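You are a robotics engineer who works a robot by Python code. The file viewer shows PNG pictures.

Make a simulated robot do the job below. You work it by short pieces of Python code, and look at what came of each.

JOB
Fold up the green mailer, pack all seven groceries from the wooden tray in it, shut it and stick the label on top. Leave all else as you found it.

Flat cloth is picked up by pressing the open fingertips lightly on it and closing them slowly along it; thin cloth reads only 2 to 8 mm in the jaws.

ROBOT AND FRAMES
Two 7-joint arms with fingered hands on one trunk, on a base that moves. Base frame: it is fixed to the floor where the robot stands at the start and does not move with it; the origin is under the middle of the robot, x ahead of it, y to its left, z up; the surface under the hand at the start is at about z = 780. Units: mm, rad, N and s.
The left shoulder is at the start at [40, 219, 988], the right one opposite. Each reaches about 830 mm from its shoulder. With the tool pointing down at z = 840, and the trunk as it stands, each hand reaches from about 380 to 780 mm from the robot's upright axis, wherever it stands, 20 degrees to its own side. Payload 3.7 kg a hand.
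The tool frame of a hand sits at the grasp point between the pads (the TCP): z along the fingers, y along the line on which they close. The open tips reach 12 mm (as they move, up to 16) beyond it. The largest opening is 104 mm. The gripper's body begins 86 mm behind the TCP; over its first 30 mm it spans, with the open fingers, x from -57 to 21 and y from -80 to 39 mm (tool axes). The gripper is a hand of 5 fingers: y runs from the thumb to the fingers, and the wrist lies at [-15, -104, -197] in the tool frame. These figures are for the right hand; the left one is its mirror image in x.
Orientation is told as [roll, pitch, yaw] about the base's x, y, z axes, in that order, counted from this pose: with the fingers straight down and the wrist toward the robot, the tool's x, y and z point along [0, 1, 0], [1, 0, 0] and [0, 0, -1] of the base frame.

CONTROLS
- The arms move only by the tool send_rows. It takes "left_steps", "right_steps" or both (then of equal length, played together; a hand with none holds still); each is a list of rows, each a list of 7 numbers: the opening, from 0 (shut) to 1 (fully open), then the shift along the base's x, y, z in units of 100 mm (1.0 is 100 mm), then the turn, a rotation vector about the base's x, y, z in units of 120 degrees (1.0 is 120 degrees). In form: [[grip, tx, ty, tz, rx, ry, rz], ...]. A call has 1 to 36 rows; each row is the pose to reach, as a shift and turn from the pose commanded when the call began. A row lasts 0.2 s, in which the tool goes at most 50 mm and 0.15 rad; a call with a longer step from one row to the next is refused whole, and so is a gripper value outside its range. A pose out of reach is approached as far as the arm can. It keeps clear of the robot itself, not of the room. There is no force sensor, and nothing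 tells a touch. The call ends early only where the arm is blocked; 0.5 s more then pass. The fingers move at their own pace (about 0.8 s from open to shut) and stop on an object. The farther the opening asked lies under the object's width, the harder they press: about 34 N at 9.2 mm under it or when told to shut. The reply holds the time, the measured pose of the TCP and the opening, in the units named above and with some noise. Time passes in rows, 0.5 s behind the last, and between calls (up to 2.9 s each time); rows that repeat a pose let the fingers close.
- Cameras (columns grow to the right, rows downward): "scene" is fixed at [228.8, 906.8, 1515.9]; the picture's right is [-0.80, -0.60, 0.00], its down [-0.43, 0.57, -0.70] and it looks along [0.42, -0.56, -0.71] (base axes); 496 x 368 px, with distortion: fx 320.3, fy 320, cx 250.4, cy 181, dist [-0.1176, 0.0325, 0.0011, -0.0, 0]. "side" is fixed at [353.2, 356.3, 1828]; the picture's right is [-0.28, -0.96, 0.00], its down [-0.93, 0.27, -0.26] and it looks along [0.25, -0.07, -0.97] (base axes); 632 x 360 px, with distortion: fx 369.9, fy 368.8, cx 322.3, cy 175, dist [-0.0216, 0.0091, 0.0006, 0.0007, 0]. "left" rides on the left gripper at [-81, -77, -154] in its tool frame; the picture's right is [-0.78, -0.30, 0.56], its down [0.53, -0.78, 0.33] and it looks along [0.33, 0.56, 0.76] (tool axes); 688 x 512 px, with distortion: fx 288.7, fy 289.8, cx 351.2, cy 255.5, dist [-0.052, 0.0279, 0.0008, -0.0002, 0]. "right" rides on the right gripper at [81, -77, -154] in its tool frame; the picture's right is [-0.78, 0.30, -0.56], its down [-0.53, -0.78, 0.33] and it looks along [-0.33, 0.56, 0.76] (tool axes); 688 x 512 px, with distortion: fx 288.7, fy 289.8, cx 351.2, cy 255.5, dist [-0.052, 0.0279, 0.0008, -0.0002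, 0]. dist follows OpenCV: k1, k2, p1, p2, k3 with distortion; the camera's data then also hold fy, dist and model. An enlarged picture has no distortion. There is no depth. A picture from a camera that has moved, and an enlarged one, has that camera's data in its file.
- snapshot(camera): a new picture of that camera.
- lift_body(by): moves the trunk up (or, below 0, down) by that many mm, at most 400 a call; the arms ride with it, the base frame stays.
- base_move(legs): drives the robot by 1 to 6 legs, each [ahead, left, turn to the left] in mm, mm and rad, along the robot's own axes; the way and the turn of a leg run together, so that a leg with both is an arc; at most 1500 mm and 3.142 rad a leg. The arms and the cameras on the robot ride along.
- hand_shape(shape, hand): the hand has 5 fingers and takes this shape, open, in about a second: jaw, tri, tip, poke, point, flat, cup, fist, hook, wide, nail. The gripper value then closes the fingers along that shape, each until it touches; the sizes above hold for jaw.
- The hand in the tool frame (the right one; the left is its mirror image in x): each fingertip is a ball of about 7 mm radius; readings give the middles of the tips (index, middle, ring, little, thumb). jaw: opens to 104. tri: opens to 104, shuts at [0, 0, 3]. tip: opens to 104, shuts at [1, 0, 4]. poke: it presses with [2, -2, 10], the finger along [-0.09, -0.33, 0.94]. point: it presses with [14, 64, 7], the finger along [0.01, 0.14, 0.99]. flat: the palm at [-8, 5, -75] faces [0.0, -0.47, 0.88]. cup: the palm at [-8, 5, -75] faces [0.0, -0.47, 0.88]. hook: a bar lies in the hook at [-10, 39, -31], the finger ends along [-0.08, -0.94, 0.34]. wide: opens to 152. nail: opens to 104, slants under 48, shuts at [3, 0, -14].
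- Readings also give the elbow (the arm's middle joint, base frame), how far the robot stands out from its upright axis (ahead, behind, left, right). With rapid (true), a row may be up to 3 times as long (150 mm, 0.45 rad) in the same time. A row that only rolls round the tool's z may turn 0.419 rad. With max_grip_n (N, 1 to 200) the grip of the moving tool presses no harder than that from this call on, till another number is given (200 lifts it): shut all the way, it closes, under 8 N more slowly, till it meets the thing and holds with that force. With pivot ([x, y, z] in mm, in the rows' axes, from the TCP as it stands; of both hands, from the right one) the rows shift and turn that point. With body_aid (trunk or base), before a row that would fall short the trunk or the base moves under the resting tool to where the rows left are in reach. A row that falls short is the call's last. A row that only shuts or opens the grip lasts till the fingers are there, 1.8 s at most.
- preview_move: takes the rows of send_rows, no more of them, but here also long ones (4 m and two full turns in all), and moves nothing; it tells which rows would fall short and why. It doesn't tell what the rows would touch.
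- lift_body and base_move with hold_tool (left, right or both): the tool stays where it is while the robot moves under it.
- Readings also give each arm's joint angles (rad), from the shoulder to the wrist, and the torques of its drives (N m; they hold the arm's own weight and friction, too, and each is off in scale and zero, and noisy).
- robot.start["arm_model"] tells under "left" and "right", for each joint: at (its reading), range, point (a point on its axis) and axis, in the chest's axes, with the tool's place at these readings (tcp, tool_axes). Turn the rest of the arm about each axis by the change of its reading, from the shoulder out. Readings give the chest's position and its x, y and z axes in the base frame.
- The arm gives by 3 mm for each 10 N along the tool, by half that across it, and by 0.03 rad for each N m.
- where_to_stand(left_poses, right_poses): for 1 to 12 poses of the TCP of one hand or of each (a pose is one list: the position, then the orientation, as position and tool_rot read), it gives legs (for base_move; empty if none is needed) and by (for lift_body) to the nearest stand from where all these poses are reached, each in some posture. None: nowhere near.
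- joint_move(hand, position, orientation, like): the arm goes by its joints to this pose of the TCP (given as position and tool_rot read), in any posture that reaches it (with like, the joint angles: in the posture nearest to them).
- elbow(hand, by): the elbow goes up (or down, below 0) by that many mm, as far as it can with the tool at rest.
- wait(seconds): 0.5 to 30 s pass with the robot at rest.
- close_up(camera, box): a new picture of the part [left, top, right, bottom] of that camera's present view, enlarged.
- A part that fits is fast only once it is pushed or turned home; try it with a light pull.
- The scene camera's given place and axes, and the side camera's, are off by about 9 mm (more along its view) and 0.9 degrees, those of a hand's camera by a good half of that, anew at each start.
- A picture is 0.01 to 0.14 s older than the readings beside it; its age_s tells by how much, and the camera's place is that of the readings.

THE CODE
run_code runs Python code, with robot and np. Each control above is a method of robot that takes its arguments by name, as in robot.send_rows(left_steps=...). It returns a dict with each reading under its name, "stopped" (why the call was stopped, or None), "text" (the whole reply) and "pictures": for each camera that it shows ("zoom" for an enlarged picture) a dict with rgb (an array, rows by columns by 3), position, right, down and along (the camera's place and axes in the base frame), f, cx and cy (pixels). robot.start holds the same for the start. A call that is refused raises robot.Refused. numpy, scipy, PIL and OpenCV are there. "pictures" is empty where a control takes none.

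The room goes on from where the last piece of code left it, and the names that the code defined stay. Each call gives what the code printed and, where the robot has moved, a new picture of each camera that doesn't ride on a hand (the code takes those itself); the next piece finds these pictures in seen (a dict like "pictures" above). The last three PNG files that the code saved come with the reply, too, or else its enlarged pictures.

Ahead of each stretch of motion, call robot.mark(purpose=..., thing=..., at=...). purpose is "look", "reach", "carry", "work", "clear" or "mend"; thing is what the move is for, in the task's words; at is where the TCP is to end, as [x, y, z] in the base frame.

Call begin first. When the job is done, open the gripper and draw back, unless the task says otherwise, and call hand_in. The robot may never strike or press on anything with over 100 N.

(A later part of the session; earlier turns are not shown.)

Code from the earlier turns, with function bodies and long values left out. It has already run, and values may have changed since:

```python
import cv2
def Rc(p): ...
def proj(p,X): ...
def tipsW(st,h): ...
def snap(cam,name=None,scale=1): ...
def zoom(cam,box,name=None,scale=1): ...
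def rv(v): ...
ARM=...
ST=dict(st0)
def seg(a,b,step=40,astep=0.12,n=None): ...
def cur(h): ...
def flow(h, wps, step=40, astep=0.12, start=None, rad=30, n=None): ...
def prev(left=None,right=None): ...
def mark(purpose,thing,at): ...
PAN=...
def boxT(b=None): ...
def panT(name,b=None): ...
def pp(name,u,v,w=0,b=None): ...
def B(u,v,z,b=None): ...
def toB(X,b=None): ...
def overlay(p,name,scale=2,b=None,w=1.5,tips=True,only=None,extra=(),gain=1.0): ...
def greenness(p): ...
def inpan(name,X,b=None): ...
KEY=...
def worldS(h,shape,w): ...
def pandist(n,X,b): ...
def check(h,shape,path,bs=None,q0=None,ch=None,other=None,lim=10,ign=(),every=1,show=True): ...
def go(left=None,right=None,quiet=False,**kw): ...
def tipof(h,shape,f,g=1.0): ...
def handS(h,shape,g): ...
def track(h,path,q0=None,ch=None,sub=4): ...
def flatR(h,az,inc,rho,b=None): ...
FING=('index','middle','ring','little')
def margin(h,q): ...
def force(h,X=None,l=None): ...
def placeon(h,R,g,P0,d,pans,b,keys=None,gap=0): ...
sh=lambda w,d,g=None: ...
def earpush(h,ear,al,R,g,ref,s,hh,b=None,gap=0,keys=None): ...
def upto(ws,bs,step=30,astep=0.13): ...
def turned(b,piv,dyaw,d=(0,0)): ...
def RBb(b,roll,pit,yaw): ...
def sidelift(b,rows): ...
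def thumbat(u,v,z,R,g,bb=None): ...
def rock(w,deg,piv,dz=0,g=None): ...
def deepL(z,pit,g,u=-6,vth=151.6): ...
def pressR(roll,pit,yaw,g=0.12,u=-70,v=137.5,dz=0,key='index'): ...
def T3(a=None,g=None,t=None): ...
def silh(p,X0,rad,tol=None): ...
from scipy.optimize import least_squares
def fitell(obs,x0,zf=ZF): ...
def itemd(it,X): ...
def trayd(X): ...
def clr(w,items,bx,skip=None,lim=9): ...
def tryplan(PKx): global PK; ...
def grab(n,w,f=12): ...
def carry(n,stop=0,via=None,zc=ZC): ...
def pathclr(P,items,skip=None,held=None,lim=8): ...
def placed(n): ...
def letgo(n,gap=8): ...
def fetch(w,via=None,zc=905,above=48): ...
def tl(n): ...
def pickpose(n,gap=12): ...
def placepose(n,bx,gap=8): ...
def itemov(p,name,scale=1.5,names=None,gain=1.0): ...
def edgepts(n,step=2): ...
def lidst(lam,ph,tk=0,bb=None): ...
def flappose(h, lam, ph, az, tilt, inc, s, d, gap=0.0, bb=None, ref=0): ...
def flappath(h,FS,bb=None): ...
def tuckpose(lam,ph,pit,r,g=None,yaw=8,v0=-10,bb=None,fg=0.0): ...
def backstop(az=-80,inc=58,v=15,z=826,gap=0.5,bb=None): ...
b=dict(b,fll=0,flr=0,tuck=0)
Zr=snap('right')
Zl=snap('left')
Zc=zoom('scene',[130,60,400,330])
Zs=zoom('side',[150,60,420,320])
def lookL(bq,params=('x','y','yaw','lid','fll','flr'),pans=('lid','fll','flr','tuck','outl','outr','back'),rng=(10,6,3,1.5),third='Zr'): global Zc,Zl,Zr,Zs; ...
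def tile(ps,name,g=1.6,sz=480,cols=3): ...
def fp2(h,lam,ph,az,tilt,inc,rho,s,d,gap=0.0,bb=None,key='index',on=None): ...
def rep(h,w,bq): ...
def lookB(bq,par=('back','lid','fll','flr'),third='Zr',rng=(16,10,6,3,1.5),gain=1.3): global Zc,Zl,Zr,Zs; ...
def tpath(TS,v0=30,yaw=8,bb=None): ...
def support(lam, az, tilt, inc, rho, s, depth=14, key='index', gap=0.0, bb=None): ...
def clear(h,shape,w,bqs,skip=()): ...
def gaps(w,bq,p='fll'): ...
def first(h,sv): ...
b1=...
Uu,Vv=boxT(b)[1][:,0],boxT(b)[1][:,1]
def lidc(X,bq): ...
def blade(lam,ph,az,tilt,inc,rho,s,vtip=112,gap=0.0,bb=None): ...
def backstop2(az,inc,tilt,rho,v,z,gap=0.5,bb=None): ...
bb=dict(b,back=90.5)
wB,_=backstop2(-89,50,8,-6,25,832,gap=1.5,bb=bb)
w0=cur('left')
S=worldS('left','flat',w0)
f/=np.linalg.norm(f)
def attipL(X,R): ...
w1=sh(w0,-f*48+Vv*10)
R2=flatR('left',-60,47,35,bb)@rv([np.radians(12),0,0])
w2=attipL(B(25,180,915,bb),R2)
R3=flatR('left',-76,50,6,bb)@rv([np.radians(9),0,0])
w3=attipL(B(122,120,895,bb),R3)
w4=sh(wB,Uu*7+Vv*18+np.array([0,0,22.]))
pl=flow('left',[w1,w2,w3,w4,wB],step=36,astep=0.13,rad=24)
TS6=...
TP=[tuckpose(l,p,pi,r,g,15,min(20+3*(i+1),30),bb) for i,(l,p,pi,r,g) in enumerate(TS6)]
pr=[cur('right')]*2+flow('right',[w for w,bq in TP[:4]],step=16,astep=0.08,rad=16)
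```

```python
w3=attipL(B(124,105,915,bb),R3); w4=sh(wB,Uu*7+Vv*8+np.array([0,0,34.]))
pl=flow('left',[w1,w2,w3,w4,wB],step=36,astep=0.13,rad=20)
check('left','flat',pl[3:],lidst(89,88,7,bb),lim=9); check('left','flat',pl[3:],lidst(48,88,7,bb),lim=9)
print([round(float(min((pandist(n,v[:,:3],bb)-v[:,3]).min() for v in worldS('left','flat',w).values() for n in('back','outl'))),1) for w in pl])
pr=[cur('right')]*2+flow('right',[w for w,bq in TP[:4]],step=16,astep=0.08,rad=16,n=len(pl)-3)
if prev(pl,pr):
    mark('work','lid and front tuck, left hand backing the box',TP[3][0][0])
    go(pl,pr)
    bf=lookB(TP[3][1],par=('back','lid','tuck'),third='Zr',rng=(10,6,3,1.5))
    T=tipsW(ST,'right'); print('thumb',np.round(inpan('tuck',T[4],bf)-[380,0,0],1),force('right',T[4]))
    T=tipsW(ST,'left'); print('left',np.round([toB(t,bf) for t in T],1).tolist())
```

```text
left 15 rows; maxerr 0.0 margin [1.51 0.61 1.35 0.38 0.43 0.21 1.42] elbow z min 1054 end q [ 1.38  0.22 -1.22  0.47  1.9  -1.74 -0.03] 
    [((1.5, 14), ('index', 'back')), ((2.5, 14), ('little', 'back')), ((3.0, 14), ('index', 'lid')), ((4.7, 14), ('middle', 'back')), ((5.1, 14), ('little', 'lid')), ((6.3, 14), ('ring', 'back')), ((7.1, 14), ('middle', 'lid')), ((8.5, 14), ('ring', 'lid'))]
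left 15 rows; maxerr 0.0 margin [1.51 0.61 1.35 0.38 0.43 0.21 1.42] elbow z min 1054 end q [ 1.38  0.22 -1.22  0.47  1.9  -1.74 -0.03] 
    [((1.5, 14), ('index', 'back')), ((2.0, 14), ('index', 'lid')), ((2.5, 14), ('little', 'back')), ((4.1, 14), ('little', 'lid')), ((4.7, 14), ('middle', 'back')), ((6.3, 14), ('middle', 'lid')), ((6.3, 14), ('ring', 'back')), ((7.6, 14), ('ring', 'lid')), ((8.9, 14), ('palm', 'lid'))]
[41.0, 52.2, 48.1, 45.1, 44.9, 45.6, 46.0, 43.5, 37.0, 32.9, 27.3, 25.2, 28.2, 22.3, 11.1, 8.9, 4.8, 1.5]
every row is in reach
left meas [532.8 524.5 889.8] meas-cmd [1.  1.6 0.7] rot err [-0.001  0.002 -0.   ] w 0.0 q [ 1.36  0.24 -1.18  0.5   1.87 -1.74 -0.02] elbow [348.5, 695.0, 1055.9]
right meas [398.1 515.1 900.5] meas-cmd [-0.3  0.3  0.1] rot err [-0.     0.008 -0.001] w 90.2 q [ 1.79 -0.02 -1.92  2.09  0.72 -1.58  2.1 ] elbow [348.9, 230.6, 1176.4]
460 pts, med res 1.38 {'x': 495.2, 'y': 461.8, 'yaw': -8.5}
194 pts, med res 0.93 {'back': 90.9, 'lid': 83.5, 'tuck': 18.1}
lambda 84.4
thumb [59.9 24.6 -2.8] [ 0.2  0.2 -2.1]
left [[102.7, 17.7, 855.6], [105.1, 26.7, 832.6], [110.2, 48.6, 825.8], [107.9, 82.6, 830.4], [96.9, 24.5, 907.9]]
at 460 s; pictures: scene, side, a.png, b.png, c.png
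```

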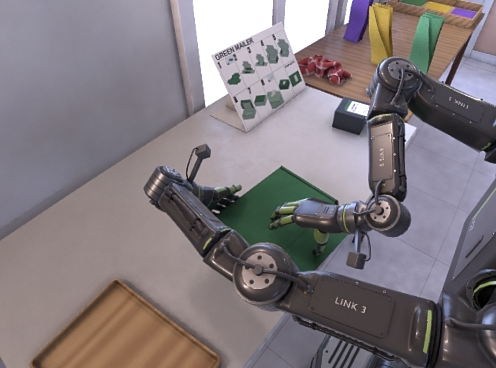

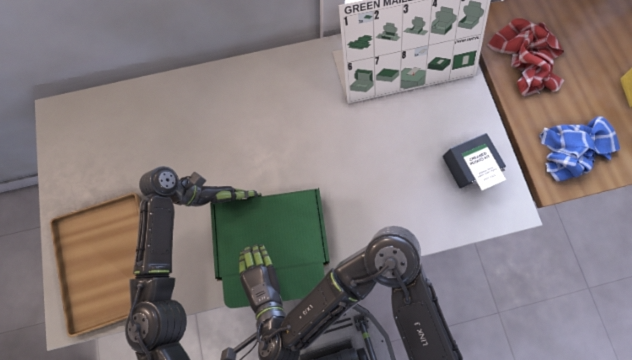

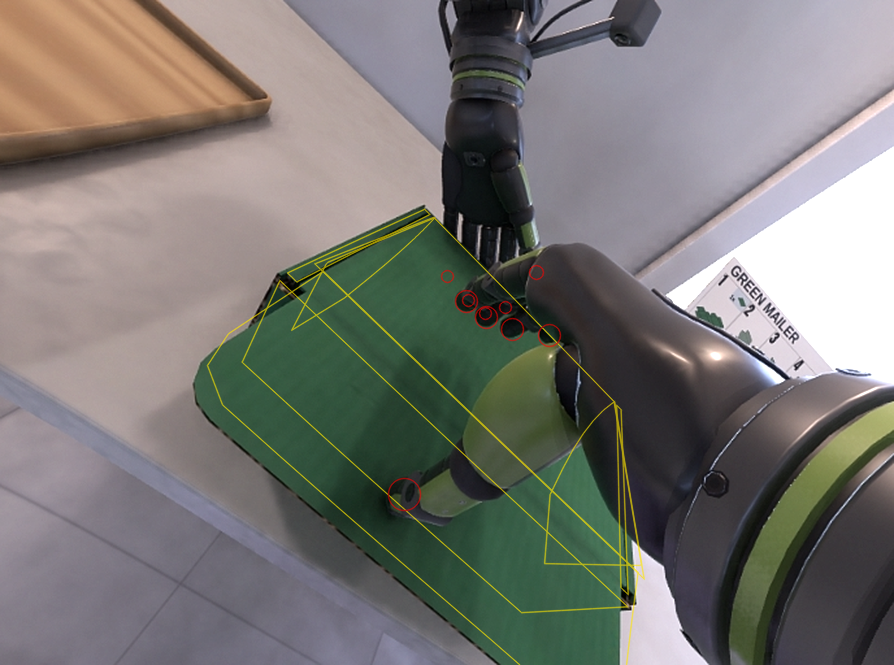

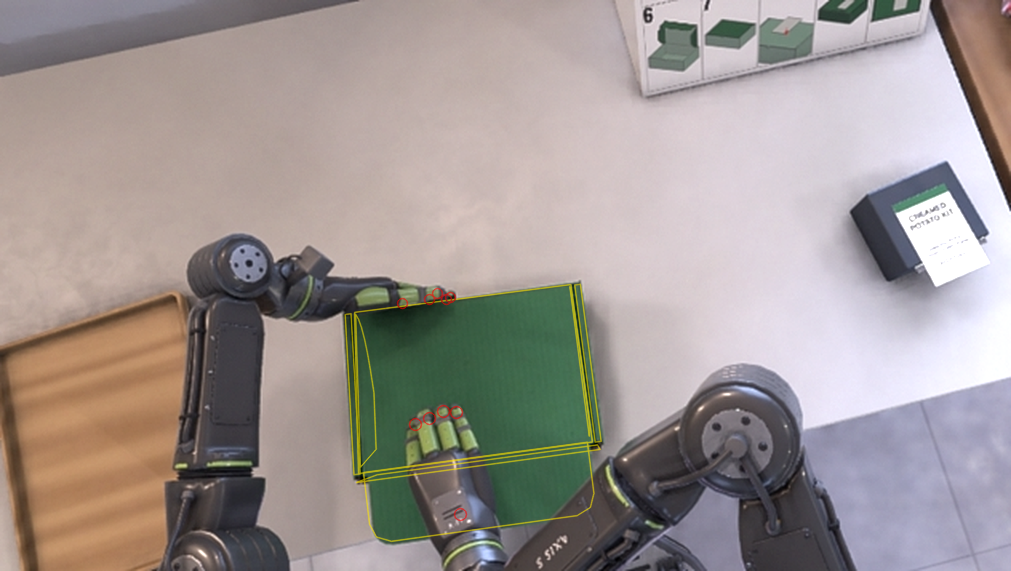

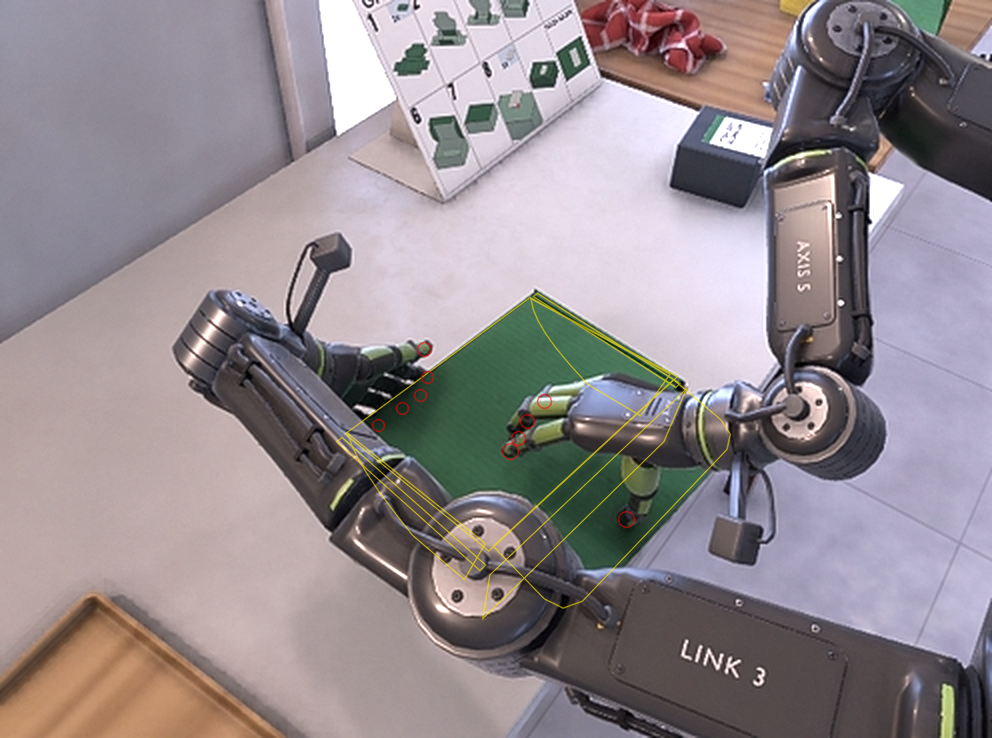

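```python
def fitsil(b0,params,pics=None,pans=('lid','tuck','outl','outr','spl','spr','back','front'),rng=(7,4,2.5,1.5),verbose=True):
    # like fit_outline, but only edge points that lie on the model's own silhouette
    from scipy.ndimage import map_coordinates
    pics=pics or [Zs,Zc,Zr,Zl]; b=dict(b0); G=[greenness(p) for p in pics]; V=[p['rgb'].astype('float32').mean(2) for p in pics]
    for rg in rng:
        M=[]
        for p,g,val in zip(pics,G,V):
            H,W=g.shape; mask=np.zeros((H,W),'uint8')
            for n,(par,pt,ax,poly) in PAN.items():
                X=np.array([pp(n,u,v,0,b) for u,v in poly+poly[:1]]); X=np.vstack([np.linspace(a,c,6) for a,c in zip(X[:-1],X[1:])])
                if (((X-p['position'])@Rc(p)[2])<20).any(): continue
                cv2.fillPoly(mask,[np.clip(proj(p,X),-3000,3000).round().astype('int32')],1)
            for n in pans:
                poly=PAN[n][3]
                for a,c in zip(poly,poly[1:]+poly[:1]):
                    a=np.array(a,float);c=np.array(c,float);Ln=np.linalg.norm(c-a)
                    if Ln<12: continue
                    for s in np.arange(4,Ln-3,5)/Ln:
                        m=a+(c-a)*s; X=pp(n,*m,0,b); q,q2=proj(p,[X,pp(n,*(m+(c-a)/Ln),0,b)]); t=q2-q
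                        if np.linalg.norm(t)<1e-3 or not(8<q[0]<W-8 and 8<q[1]<H-8): continue
                        nn=np.array([-t[1],t[0]])/np.linalg.norm(t); ppm=p['f']/((X-p['position'])@Rc(p)[2])
                        if ppm<0: continue
                        at=lambda z: mask[int(np.clip(round(z[1]),0,H-1)),int(np.clip(round(z[0]),0,W-1))]
                        if at(q+nn*2.5): nn=-nn
                        if at(q+nn*2.5): continue
                        ds=np.arange(-rg*ppm-3,rg*ppm+3,0.25); L=q+ds[:,None]*nn
                        pr=map_coordinates(g,[L[:,1],L[:,0]],order=1,mode='nearest'); pv=map_coordinates(val,[L[:,1],L[:,0]],order=1,mode='nearest')
                        gi,go_=pr[:4].mean(),pr[-4:].mean(); vi,vo=pv[:4].mean(),pv[-4:].mean()
                        if gi<0.06 or go_>0.02 or vo<vi+25 or vo<75: continue
                        k=len(pv)-1-np.argmax(pv[::-1]<0.5*(vi+vo)); M.append((p,n,m,q+(ds[k]-1.3*ppm)*nn,nn,ppm))
        def f(x):
            bb=dict(b); bb.update(zip(params,x)); return np.array([(proj(p,pp(n,*m,0,bb))[0]-q)@nn/ppm for p,n,m,q,nn,ppm in M]+[2e-2*(xx-b0.get(k,0)) for k,xx in zip(params,x)])
        s=least_squares(f,[b.get(k,0) for k in params],loss='soft_l1',f_scale=0.5); b.update(zip(params,map(float,s.x)))
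    if verbose: print(len(M),'pts, med res',np.median(np.abs(s.fun)).round(2),{k:round(b[k],1) for k in params},'lambda',round(b['lid']+b['back']-90,1))
    return b
def show3(bf,third='Zr',gain=1.3,ON=('lid','tuck','front','spl','spr')):
    overlay(globals()[third],'a.png',1.3,b=bf,only=ON,gain=gain); overlay(Zs,'b.png',1.6,b=bf,only=ON,gain=gain); overlay(Zc,'c.png',2,b=bf,only=ON,gain=gain)
bf=fitsil(TP[3][1],['x','y','yaw','lid','tuck','back']); show3(bf)
T=tipsW(ST,'right'); print('thumb',np.round(inpan('tuck',T[4],bf)-[380,0,0],1))
T=tipsW(ST,'left'); print('left',np.round([toB(t,bf) for t in T],1).tolist())
```

```text
873 pts, med res 0.53 {'x': 492.0, 'y': 462.1, 'yaw': -8.1, 'lid': 89.5, 'tuck': 5.6, 'back': 89.5} lambda 89.1
thumb [56.4 25.9 -9.9]
left [[106.1, 17.1, 855.6], [108.6, 26.1, 832.6], [113.8, 47.9, 825.8], [111.8, 81.9, 830.4], [100.3, 24.0, 907.9]]
at 460 s; pictures: a.png, b.png, c.png
```

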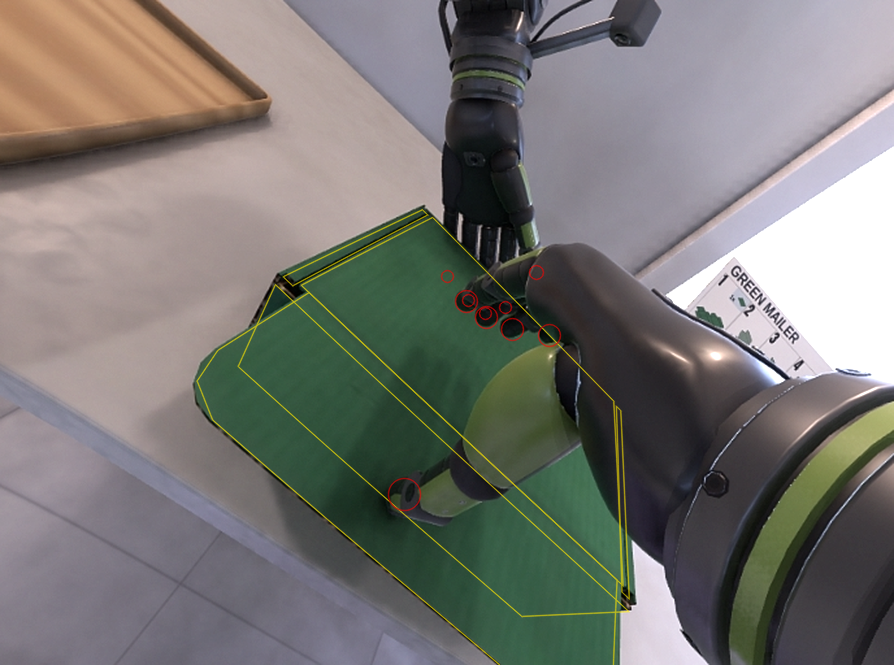

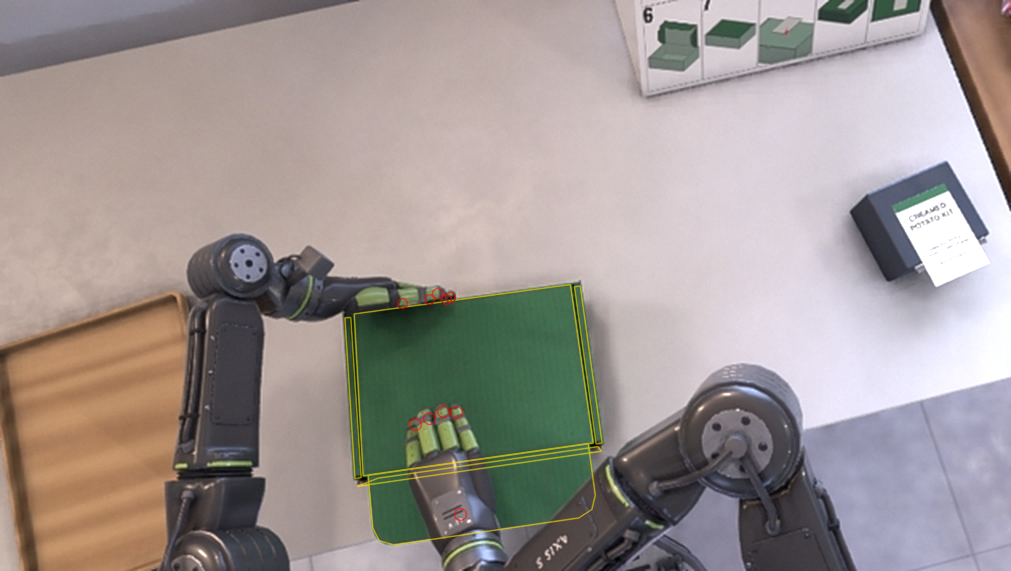

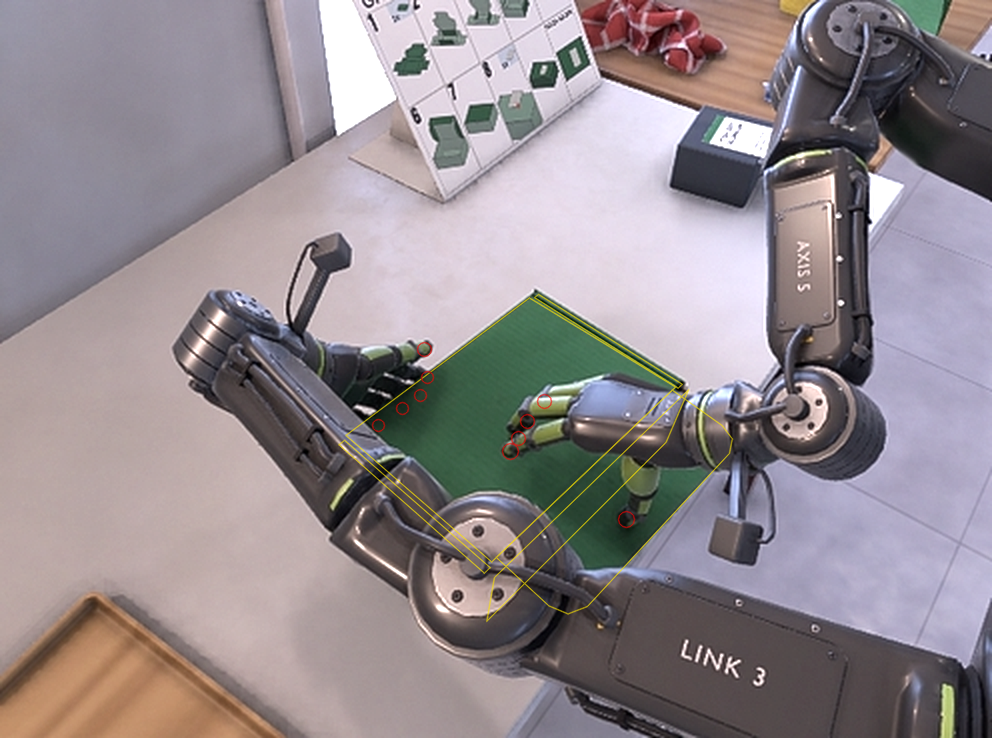

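```python
b.update(x=bf['x'],y=bf['y'],yaw=bf['yaw'],back=89.5); BOX=b; bb=dict(b)
Uu,Vv=boxT(b)[1][:,0],boxT(b)[1][:,1]
TS7=[(88.8,18,-22,58,1),(88.2,33,-27,59,1),(86.6,52,-32,60,1),(83.5,72,-34,61,1)]
TP=[tuckpose(l,p,pi,r,g,16.4,26,bb) for l,p,pi,r,g in TS7]
print(np.round(cur('right')[0]),[np.round(w[0]).tolist() for w,bq in TP])
check('right','jaw',[w for w,bq in TP],[bq for w,bq in TP],lim=14,ign=[('thumb','tuck')])
pr=flow('right',[w for w,bq in TP],step=9,astep=0.06,rad=8)
print(len(pr))
mark('work','front tuck of the lid',TP[-1][0][0])
go(None,pr)
def lookS(bq,params=('x','y','yaw','lid','tuck','back'),third='Zr',rng=(9,5,2.5,1.5)):
    global Zr,Zl,Zc,Zs
    Zr=snap('right'); Zl=snap('left'); Zc=zoom('scene',[170,120,400,330]); Zs=zoom('side',[170,140,400,340])
    bf=fitsil(bq,list(params),rng=rng); show3(bf,third)
    T=tipsW(ST,'right'); print('thumb',np.round(inpan('tuck',T[4],bf)-[380,0,0],1),np.round(toB(T[4],bf),1),force('right',T[4]),'fingers over lid',np.round(pandist('lid',np.array(T[:4]),bf)-7,1))
    T=tipsW(ST,'left'); print('left',np.round([toB(t,bf) for t in T],1).tolist())
    return bf
bf=lookS(dict(TP[-1][1],tuck=66))
```

```text
[398. 515. 900.] [[400.0, 517.0, 894.0], [401.0, 516.0, 886.0], [407.0, 514.0, 880.0], [419.0, 512.0, 879.0]]
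right 4 rows; maxerr 0.0 margin [1.19 0.26 0.41 0.42 2.23 0.25 0.7 ] elbow z min 1152 end q [ 1.73 -0.13 -2.15  2.06  0.39 -1.74  2.3 ] 
    [((10.9, 3), ('index', 'lid')), ((11.3, 3), ('middle', 'lid')), ((13.6, 3), ('thumb', 'front'))]
7
right meas [416.9 512.8 879.3] meas-cmd [-2.5  0.4  0.4] rot err [-0.005  0.016  0.007] w 91.7 q [ 1.59 -0.03 -2.02  2.08  0.28 -1.8   2.1 ] elbow [351.2, 234.7, 1106.0]
820 pts, med res 0.56 {'x': 495.7, 'y': 461.9, 'yaw': -8.8, 'lid': 85.8, 'tuck': 55.8, 'back': 90.0} lambda 85.8
thumb [57.  26.9 -5. ] [-132.3   26.9  846.8] [ 6.2  1.6 -4.7] fingers over lid [16.3 15.6 20.3 34.1]
left [[106.0, 17.1, 854.4], [104.7, 26.2, 832.2], [109.5, 48.9, 824.4], [107.0, 82.8, 829.1], [96.3, 24.6, 906.5]]
at 463 s; pictures: scene, side, a.png, b.png, c.png
```

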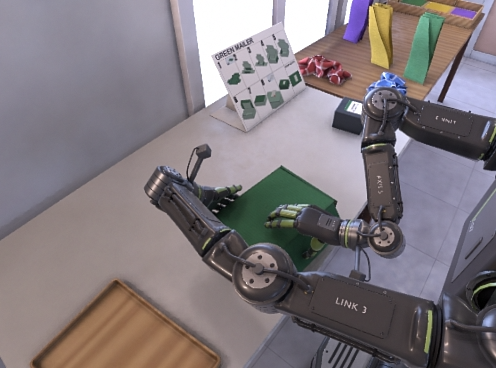

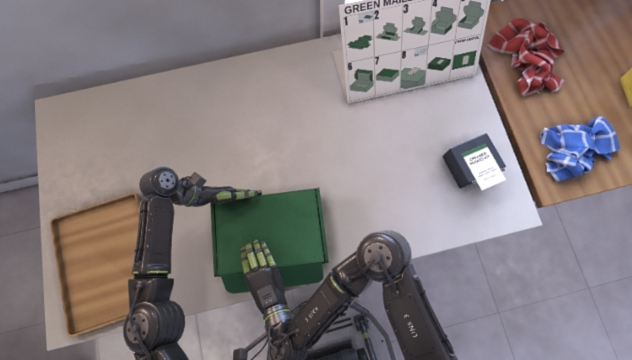

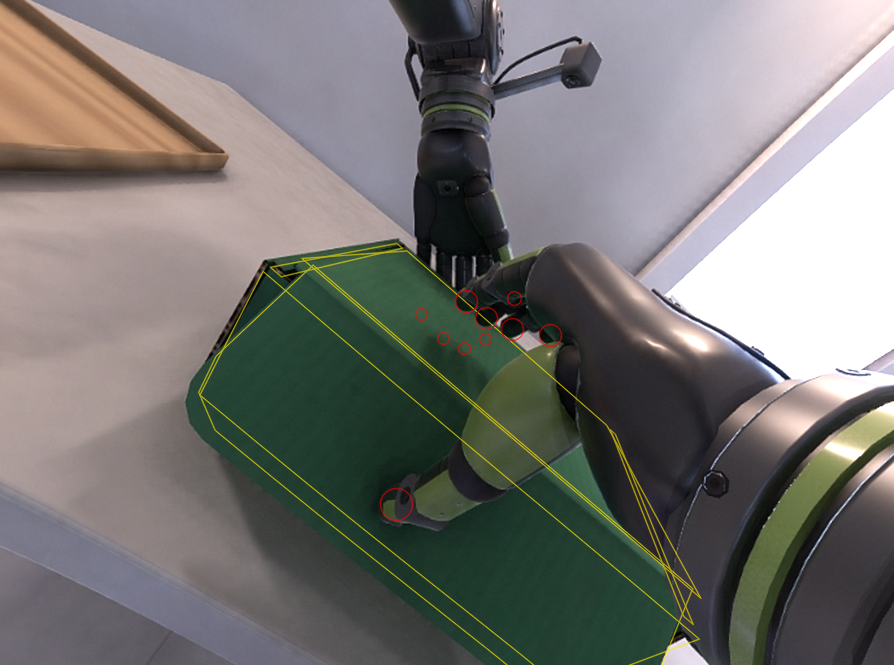

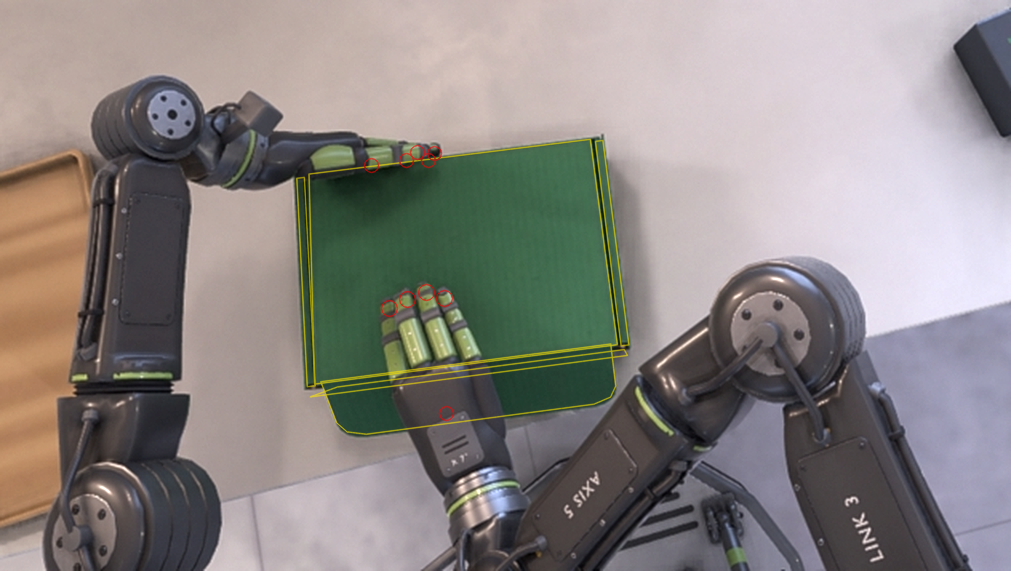

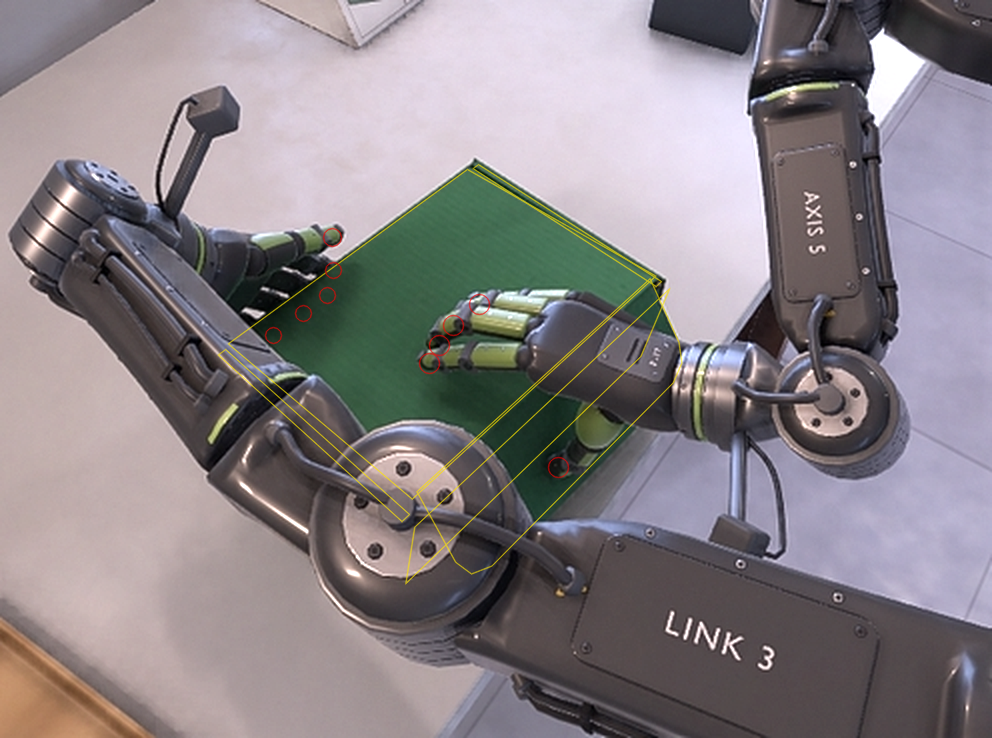

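```python
b.update(x=bf['x']+1,y=bf['y'],yaw=bf['yaw'],back=89.7); BOX=b; bb=dict(b)
Uu,Vv=boxT(b)[1][:,0],boxT(b)[1][:,1]
def tp(l,p,pi,r,g,over=5,v0=27,yaw=17,fg=0.0):
    w,bq=tuckpose(l,p,pi,r,g,yaw,v0,bb,fg=fg); return sh(w,panT('tuck',bq)[1][:,2]*over),bq
TS8=[(83.5,72,-34,61,1),(79,83,-34,62,1),(72,92,-34,62,1)]
TP=[tp(*s) for s in TS8]
print(np.round(cur('right')[0]),[np.round(w[0]).tolist() for w,bq in TP])
check('right','jaw',[w for w,bq in TP],[bq for w,bq in TP],lim=10,ign=[('thumb','tuck')])
pr=flow('right',[w for w,bq in TP],step=8,astep=0.06,rad=8)
print(len(pr))
mark('work','front tuck of the lid',TP[-1][0][0])
go(None,pr)
bf=lookS(dict(TP[-1][1]),rng=(14,9,5,2.5,1.5))
```

```text
[419. 512. 879.] [[429.0, 514.0, 877.0], [437.0, 513.0, 888.0], [445.0, 511.0, 909.0]]
right 3 rows; maxerr 0.0 margin [1.32 0.36 0.53 0.47 2.54 0.24 0.9 ] elbow z min 1104 end q [ 1.65  0.01 -1.97  2.04  0.32 -1.72  2.05] 
    [((-6.6, 2), ('thumb', 'front')), ((9.3, 0), ('index', 'lid')), ((9.7, 0), ('middle', 'lid'))]
7
right meas [442.6 512.3 908.3] meas-cmd [-2.4  0.9 -1.1] rot err [-0.002  0.009  0.   ] w 92.4 q [ 1.58  0.03 -1.92  2.05  0.26 -1.75  1.98] elbow [357.7, 213.2, 1110.2]
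799 pts, med res 0.5 {'x': 502.0, 'y': 461.5, 'yaw': -8.2, 'lid': 84.8, 'tuck': 61.2, 'back': 90.2} lambda 85.0
thumb [24.  26.1 -7.8] [-112.8   26.1  875.5] [ 4.9 -0.5 -2.3] fingers over lid [45.3 44.6 49.3 62.9]
left [[102.7, 16.6, 854.6], [104.6, 27.1, 832.9], [104.3, 52.0, 825.0], [102.4, 84.7, 830.1], [90.7, 25.8, 907.2]]
at 465 s; pictures: scene, side, a.png, b.png, c.png
```

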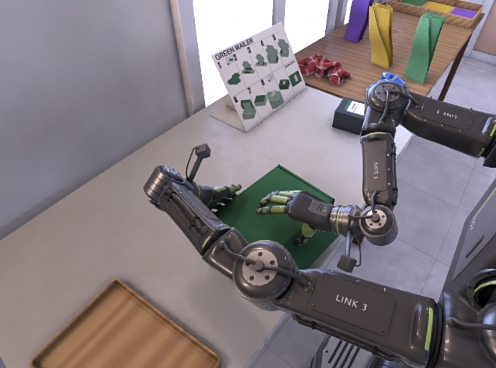

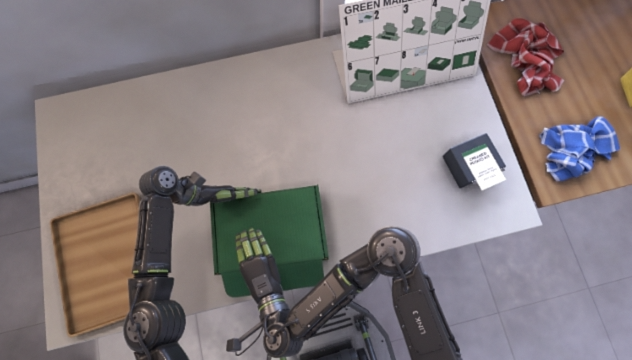

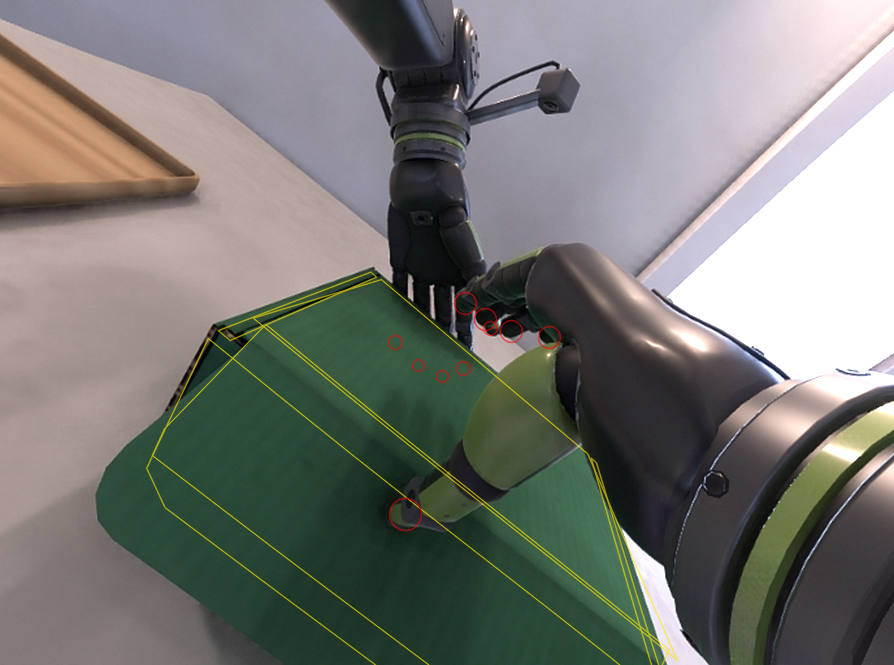

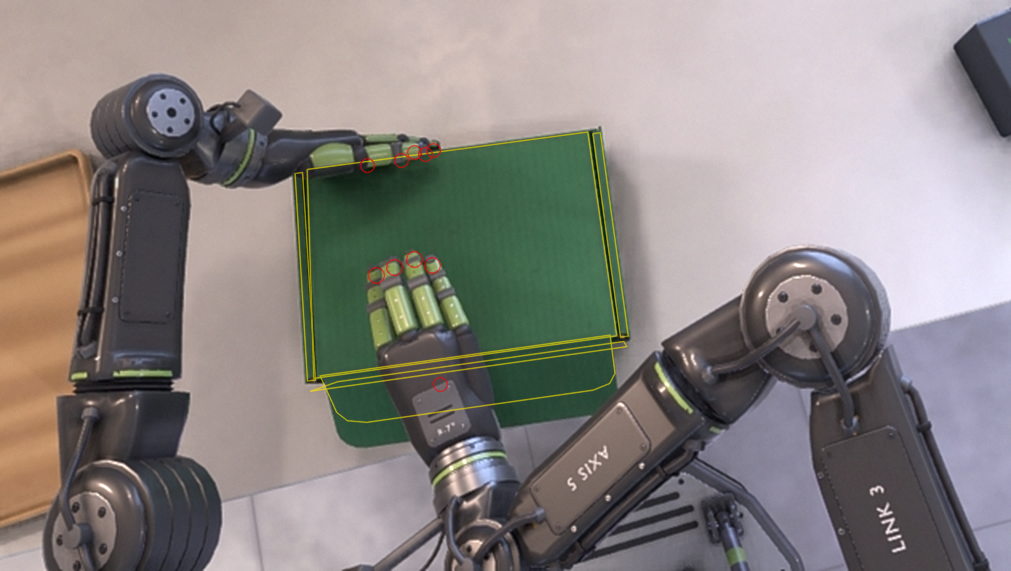

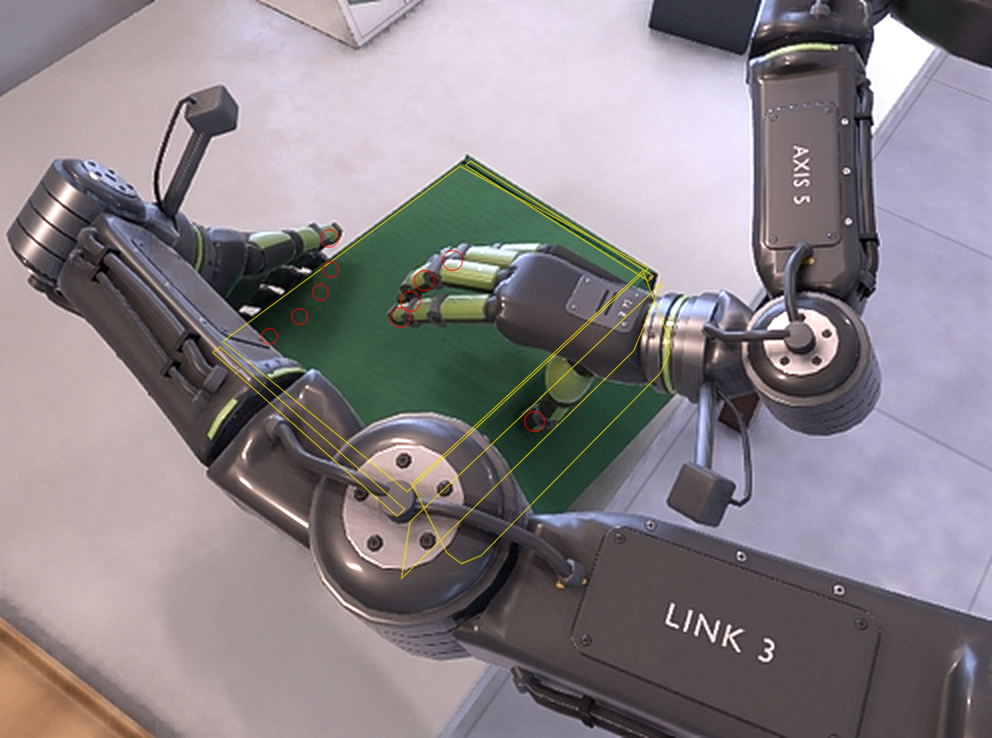

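```python
bf=fitsil(dict(bf,tuck=42,lid=86),['x','y','yaw','lid','tuck','back'],rng=(9,5,2.5,1.5))
b.update(x=bf['x']-2,y=bf['y'],yaw=bf['yaw'],back=89.5); BOX=b; bb=dict(b)
Uu,Vv=boxT(b)[1][:,0],boxT(b)[1][:,1]
TS9=[(81,40,-31,34,1,0),(72,39,-27,48,1,0),(63,38,-22,62,1,0),(55,37,-18,76,1,0),(50,37,-15,92,1,-6)]
def tipat(u,z,pit,g=1.0,v=27,yaw=17):
    R=RBb(bb,0,pit,yaw); return (B(u,v,z,bb)-R@tipof('right','jaw','thumb',g),R,g)
W=[tp(*s)[0] for s in TS9[:4]]+[tipat(-152,1006,-14)]
print([np.round(toB(w[0]+w[1]@tipof('right','jaw','thumb',1),bb)).tolist() for w in W])
pr=flow('right',W,step=16,astep=0.08,rad=16)
check('right','jaw',W,[lidst(s[0],88,s[1],bb) for s in TS9],lim=10,ign=[('thumb','tuck')],other=worldS('left','flat',cur('left')))
print(len(pr))
mark('mend','front tuck: let the lid rise, take the tuck by its edge',W[-1][0])
go(None,pr)
Zr=snap('right'); Zl=snap('left'); Zc=zoom('scene',[170,120,400,330]); Zs=zoom('side',[170,140,400,340])
show3(lidst(58,88,38,bb))
```

```text
893 pts, med res 0.49 {'x': 501.7, 'y': 461.3, 'yaw': -8.1, 'lid': 87.9, 'tuck': 39.8, 'back': 90.1} lambda 88.0
[[-124.0, 27.0, 894.0], [-131.0, 27.0, 924.0], [-134.0, 27.0, 958.0], [-134.0, 27.0, 990.0], [-152.0, 27.0, 1006.0]]
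right 5 rows; maxerr 0.0 margin [1.21 0.44 0.71 0.42 1.96 0.24 1.06] elbow z min 1119 end q [ 1.76  0.07 -1.46  2.    0.9  -1.76  1.68] 
    []
9
right meas [ 409.5  519.5 1022.6] meas-cmd [0.4 1.2 0.4] rot err [-0.002  0.006  0.   ] w 99.4 q [ 1.77  0.08 -1.46  2.    0.92 -1.75  1.68] elbow [347.8, 200.8, 1176.0]
at 468 s; pictures: scene, side, a.png, b.png, c.png
```

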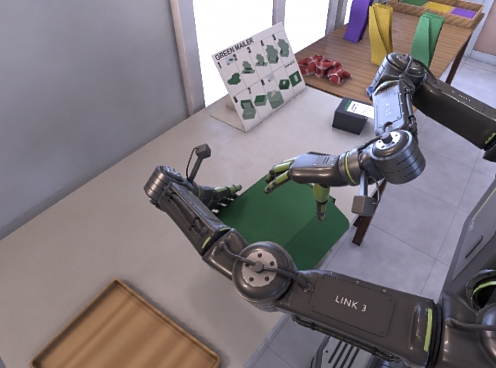

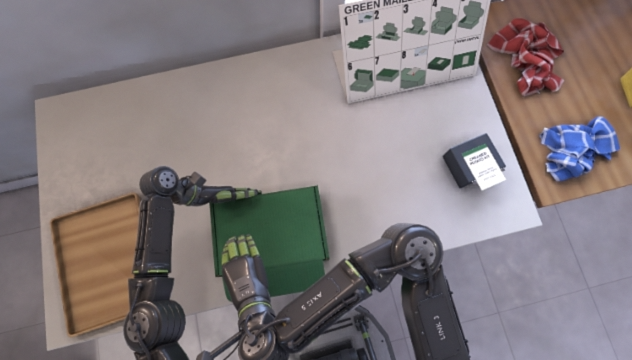

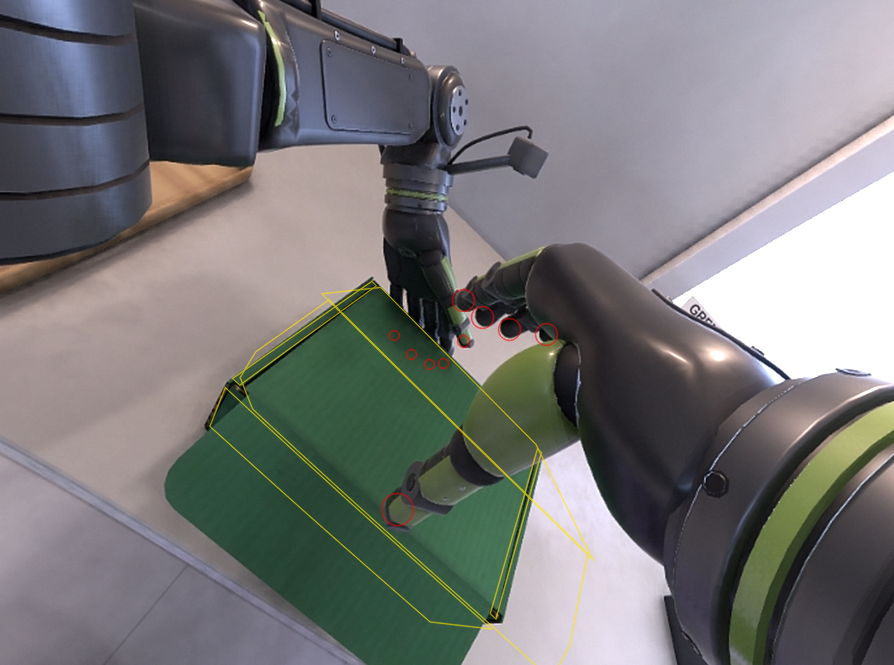

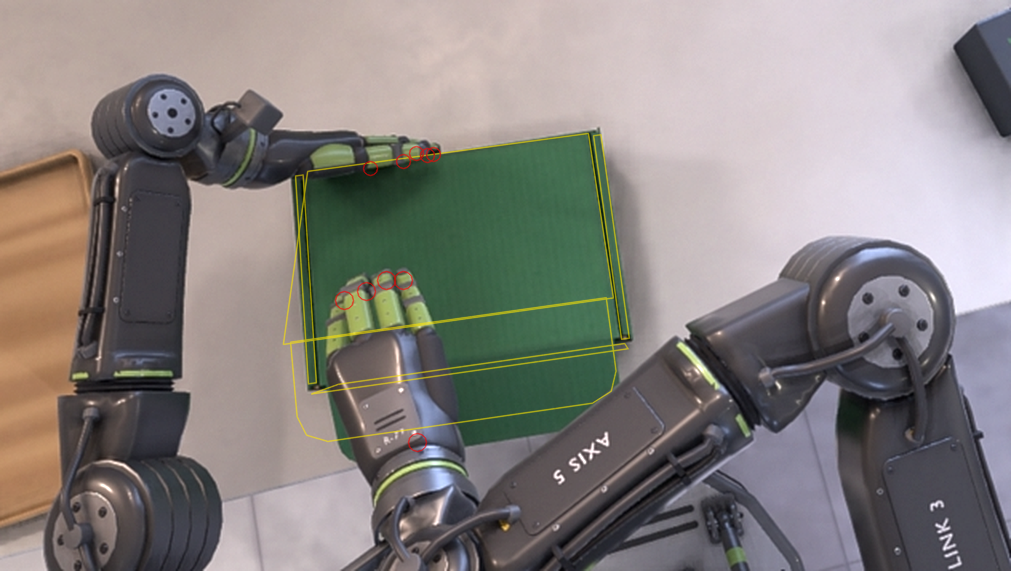

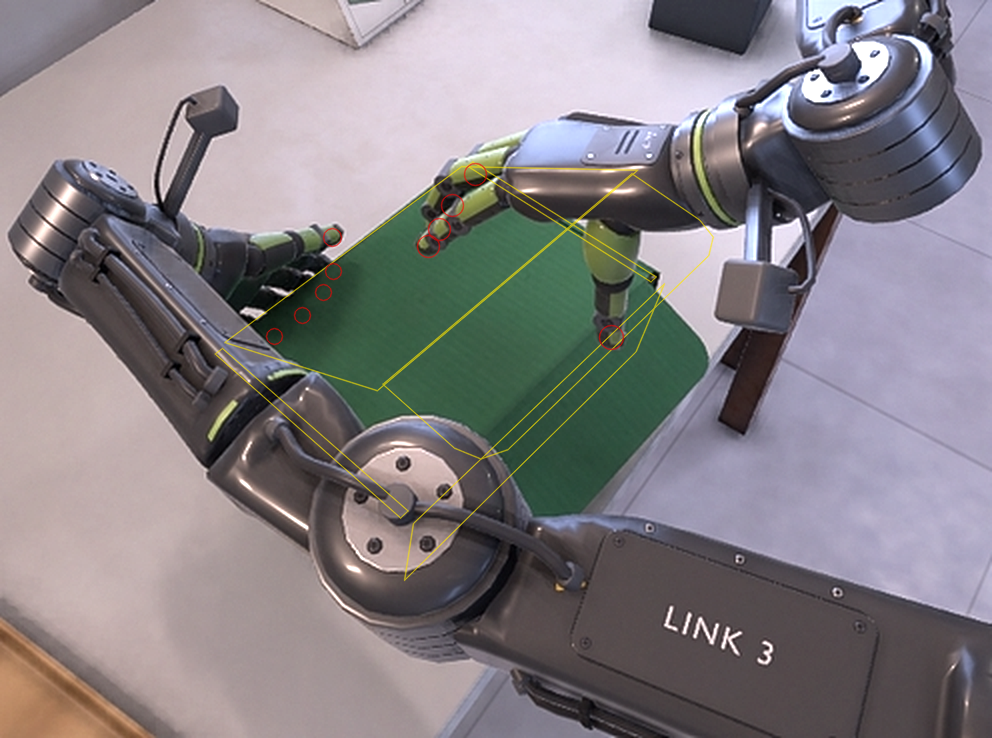

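```python
bf=fitsil(dict(bb,tuck=35,lid=88.5,fll=88.8,flr=88.8),['x','y','yaw','lid','tuck','back'],rng=(9,5,2.5,1.5))
b.update(x=bf['x'],y=bf['y'],yaw=bf['yaw'],back=round(bf['back'],1)); BOX=b; bb=dict(b)
Uu,Vv=boxT(b)[1][:,0],boxT(b)[1][:,1]
print(KEY['jaw'][1.0]['thumb'], sorted(KEY['jaw']))
def edgepose(lam,ph,pit,a=13,over=0,v=27,yaw=17,g=1.0):
    bq=lidst(lam,88.8,ph,bb); R=RBb(bq,0,pit,yaw); Th=handS('right','jaw',g)['thumb']; tip=Th[-1,:3]
    ax=tip-Th[np.argmin(np.abs(np.linalg.norm(Th[:,:3]-tip,axis=1)-20)),:3]; ax/=np.linalg.norm(ax); axw=R@ax
    n=np.cross(Vv,axw); n/=np.linalg.norm(n); n*=np.sign(n@Uu)
    E=pp('tuck',460,v,0,bq); P=E-n*(8.2+1.0-over)-R@(tip-ax*a)
    return (P,R,g),bq,np.degrees(np.arcsin(n[2]))
def need(lam,ph,Tt,Tl):
    l,t=np.radians(lam),np.radians(lam+ph); e=80*np.array([-np.sin(t),np.cos(t)]); E=190*np.array([-np.sin(l),np.cos(l)])+e
    A=np.array([[-e[1],e[0]],[-E[1],E[0]]]); F=np.linalg.solve(A,np.array([Tt,-Tl])*1000); return round(float(np.linalg.norm(F)),1),round(float(np.degrees(np.arctan2(F[1],F[0]))))
ES=[(88,36,-45,0.02),(84,42,-45,0.08),(78,52,-45,0.2),(70,65,-43,0.33),(63,78,-40,0.36),(58.5,91,-37,0.38),(57,103,-35,0.4)]
EP=[]
for l,p,pi,Tt in ES:
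    w,bq,an=edgepose(l,p,pi); S=worldS('right','jaw',w); EP.append((w,bq))
    print(l,p,pi,'normal',round(an),'need',need(l,p,Tt,0.1),need(l,p,Tt,0.45),'tip',np.round(toB(S['thumb'][-1,:3],bq)),'TCP',np.round(w[0]),'fing',round(float(min((pandist('lid',S[k][:,:3],bq)-S[k][:,3]).min() for k in FING)),1),'wall',round(float((pandist('front',S['thumb'][:,:3],bq)-S['thumb'][:,3]).min()),1),'th-tuck',round(float((pandist('tuck',S['thumb'][:,:3],bq)-S['thumb'][:,3]).min()),1))
pre=sh(EP[0][0],-Uu*9+np.array([0,0,4.]))
pa=flow('right',[tipat(-185,880,-36),pre],step=35,astep=0.12,rad=20)
check('right','jaw',pa,bf,lim=10)
check('right','jaw',pa+[w for w,bq in EP],[bf]*len(pa)+[bq for w,bq in EP],lim=10,ign=[('thumb','tuck')])
prev(None,pa+[w for w,bq in EP])
```

```text
914 pts, med res 0.55 {'x': 498.7, 'y': 460.9, 'yaw': -7.1, 'lid': 87.8, 'tuck': 28.7, 'back': 90.1} lambda 87.9
[(0, -26, -84), (0, -42, -46), (0, -53, -20), (0, -59, 2)] [0.0, 1.0]
88 36 -45 normal 29 need (1.4, 24) (4.6, 31) tip [-162.   29.  821.] TCP [382. 516. 864.] fing 13.4 wall 52.2 th-tuck 0.8
84 42 -45 normal 29 need (2.7, 14) (5.4, 25) tip [-159.   29.  832.] TCP [384. 516. 875.] fing 11.9 wall 48.8 th-tuck 0.7
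78 52 -45 normal 29 need (4.7, 8) (6.8, 18) tip [-152.   29.  847.] TCP [391. 515. 890.] fing 9.2 wall 41.0 th-tuck 0.6
70 65 -43 normal 27 need (6.0, 2) (7.7, 12) tip [-141.   29.  867.] TCP [404. 514. 909.] fing 5.4 wall 27.8 th-tuck 0.5
63 78 -40 normal 24 need (5.7, -2) (7.0, 11) tip [-126.   29.  883.] TCP [420. 512. 923.] fing 2.7 wall 14.9 th-tuck 0.3
58.5 91 -37 normal 21 need (5.3, -3) (6.4, 12) tip [-110.   28.  889.] TCP [438. 511. 927.] fing 1.8 wall 8.9 th-tuck 0.1
57 103 -35 normal 19 need (5.2, -3) (6.1, 15) tip [-95.  28. 888.] TCP [455. 509. 923.] fing 3.2 wall 8.5 th-tuck -0.0
right 6 rows; maxerr 0.0 margin [1.22 0.   0.23 0.31 2.05 0.   0.43] elbow z min 1134 end q [ 1.73 -0.4  -2.34  2.09  0.39 -2.    2.58] 
    [((3.8, 4), ('thumb', 'tuck'))]
right 13 rows; maxerr 0.0 margin [1.01 0.   0.21 0.31 2.05 0.   0.42] elbow z min 1134 end q [ 1.96 -0.11 -2.18  2.06  0.5  -1.54  2.34] 
    [((1.8, 11), ('index', 'lid')), ((3.8, 11), ('index', 'tuck')), ((4.9, 11), ('middle', 'lid')), ((8.5, 12), ('thumb', 'front')), ((9.9, 11), ('ring', 'lid'))]
every row is in reach
at 468 s; pictures: scene, side
```

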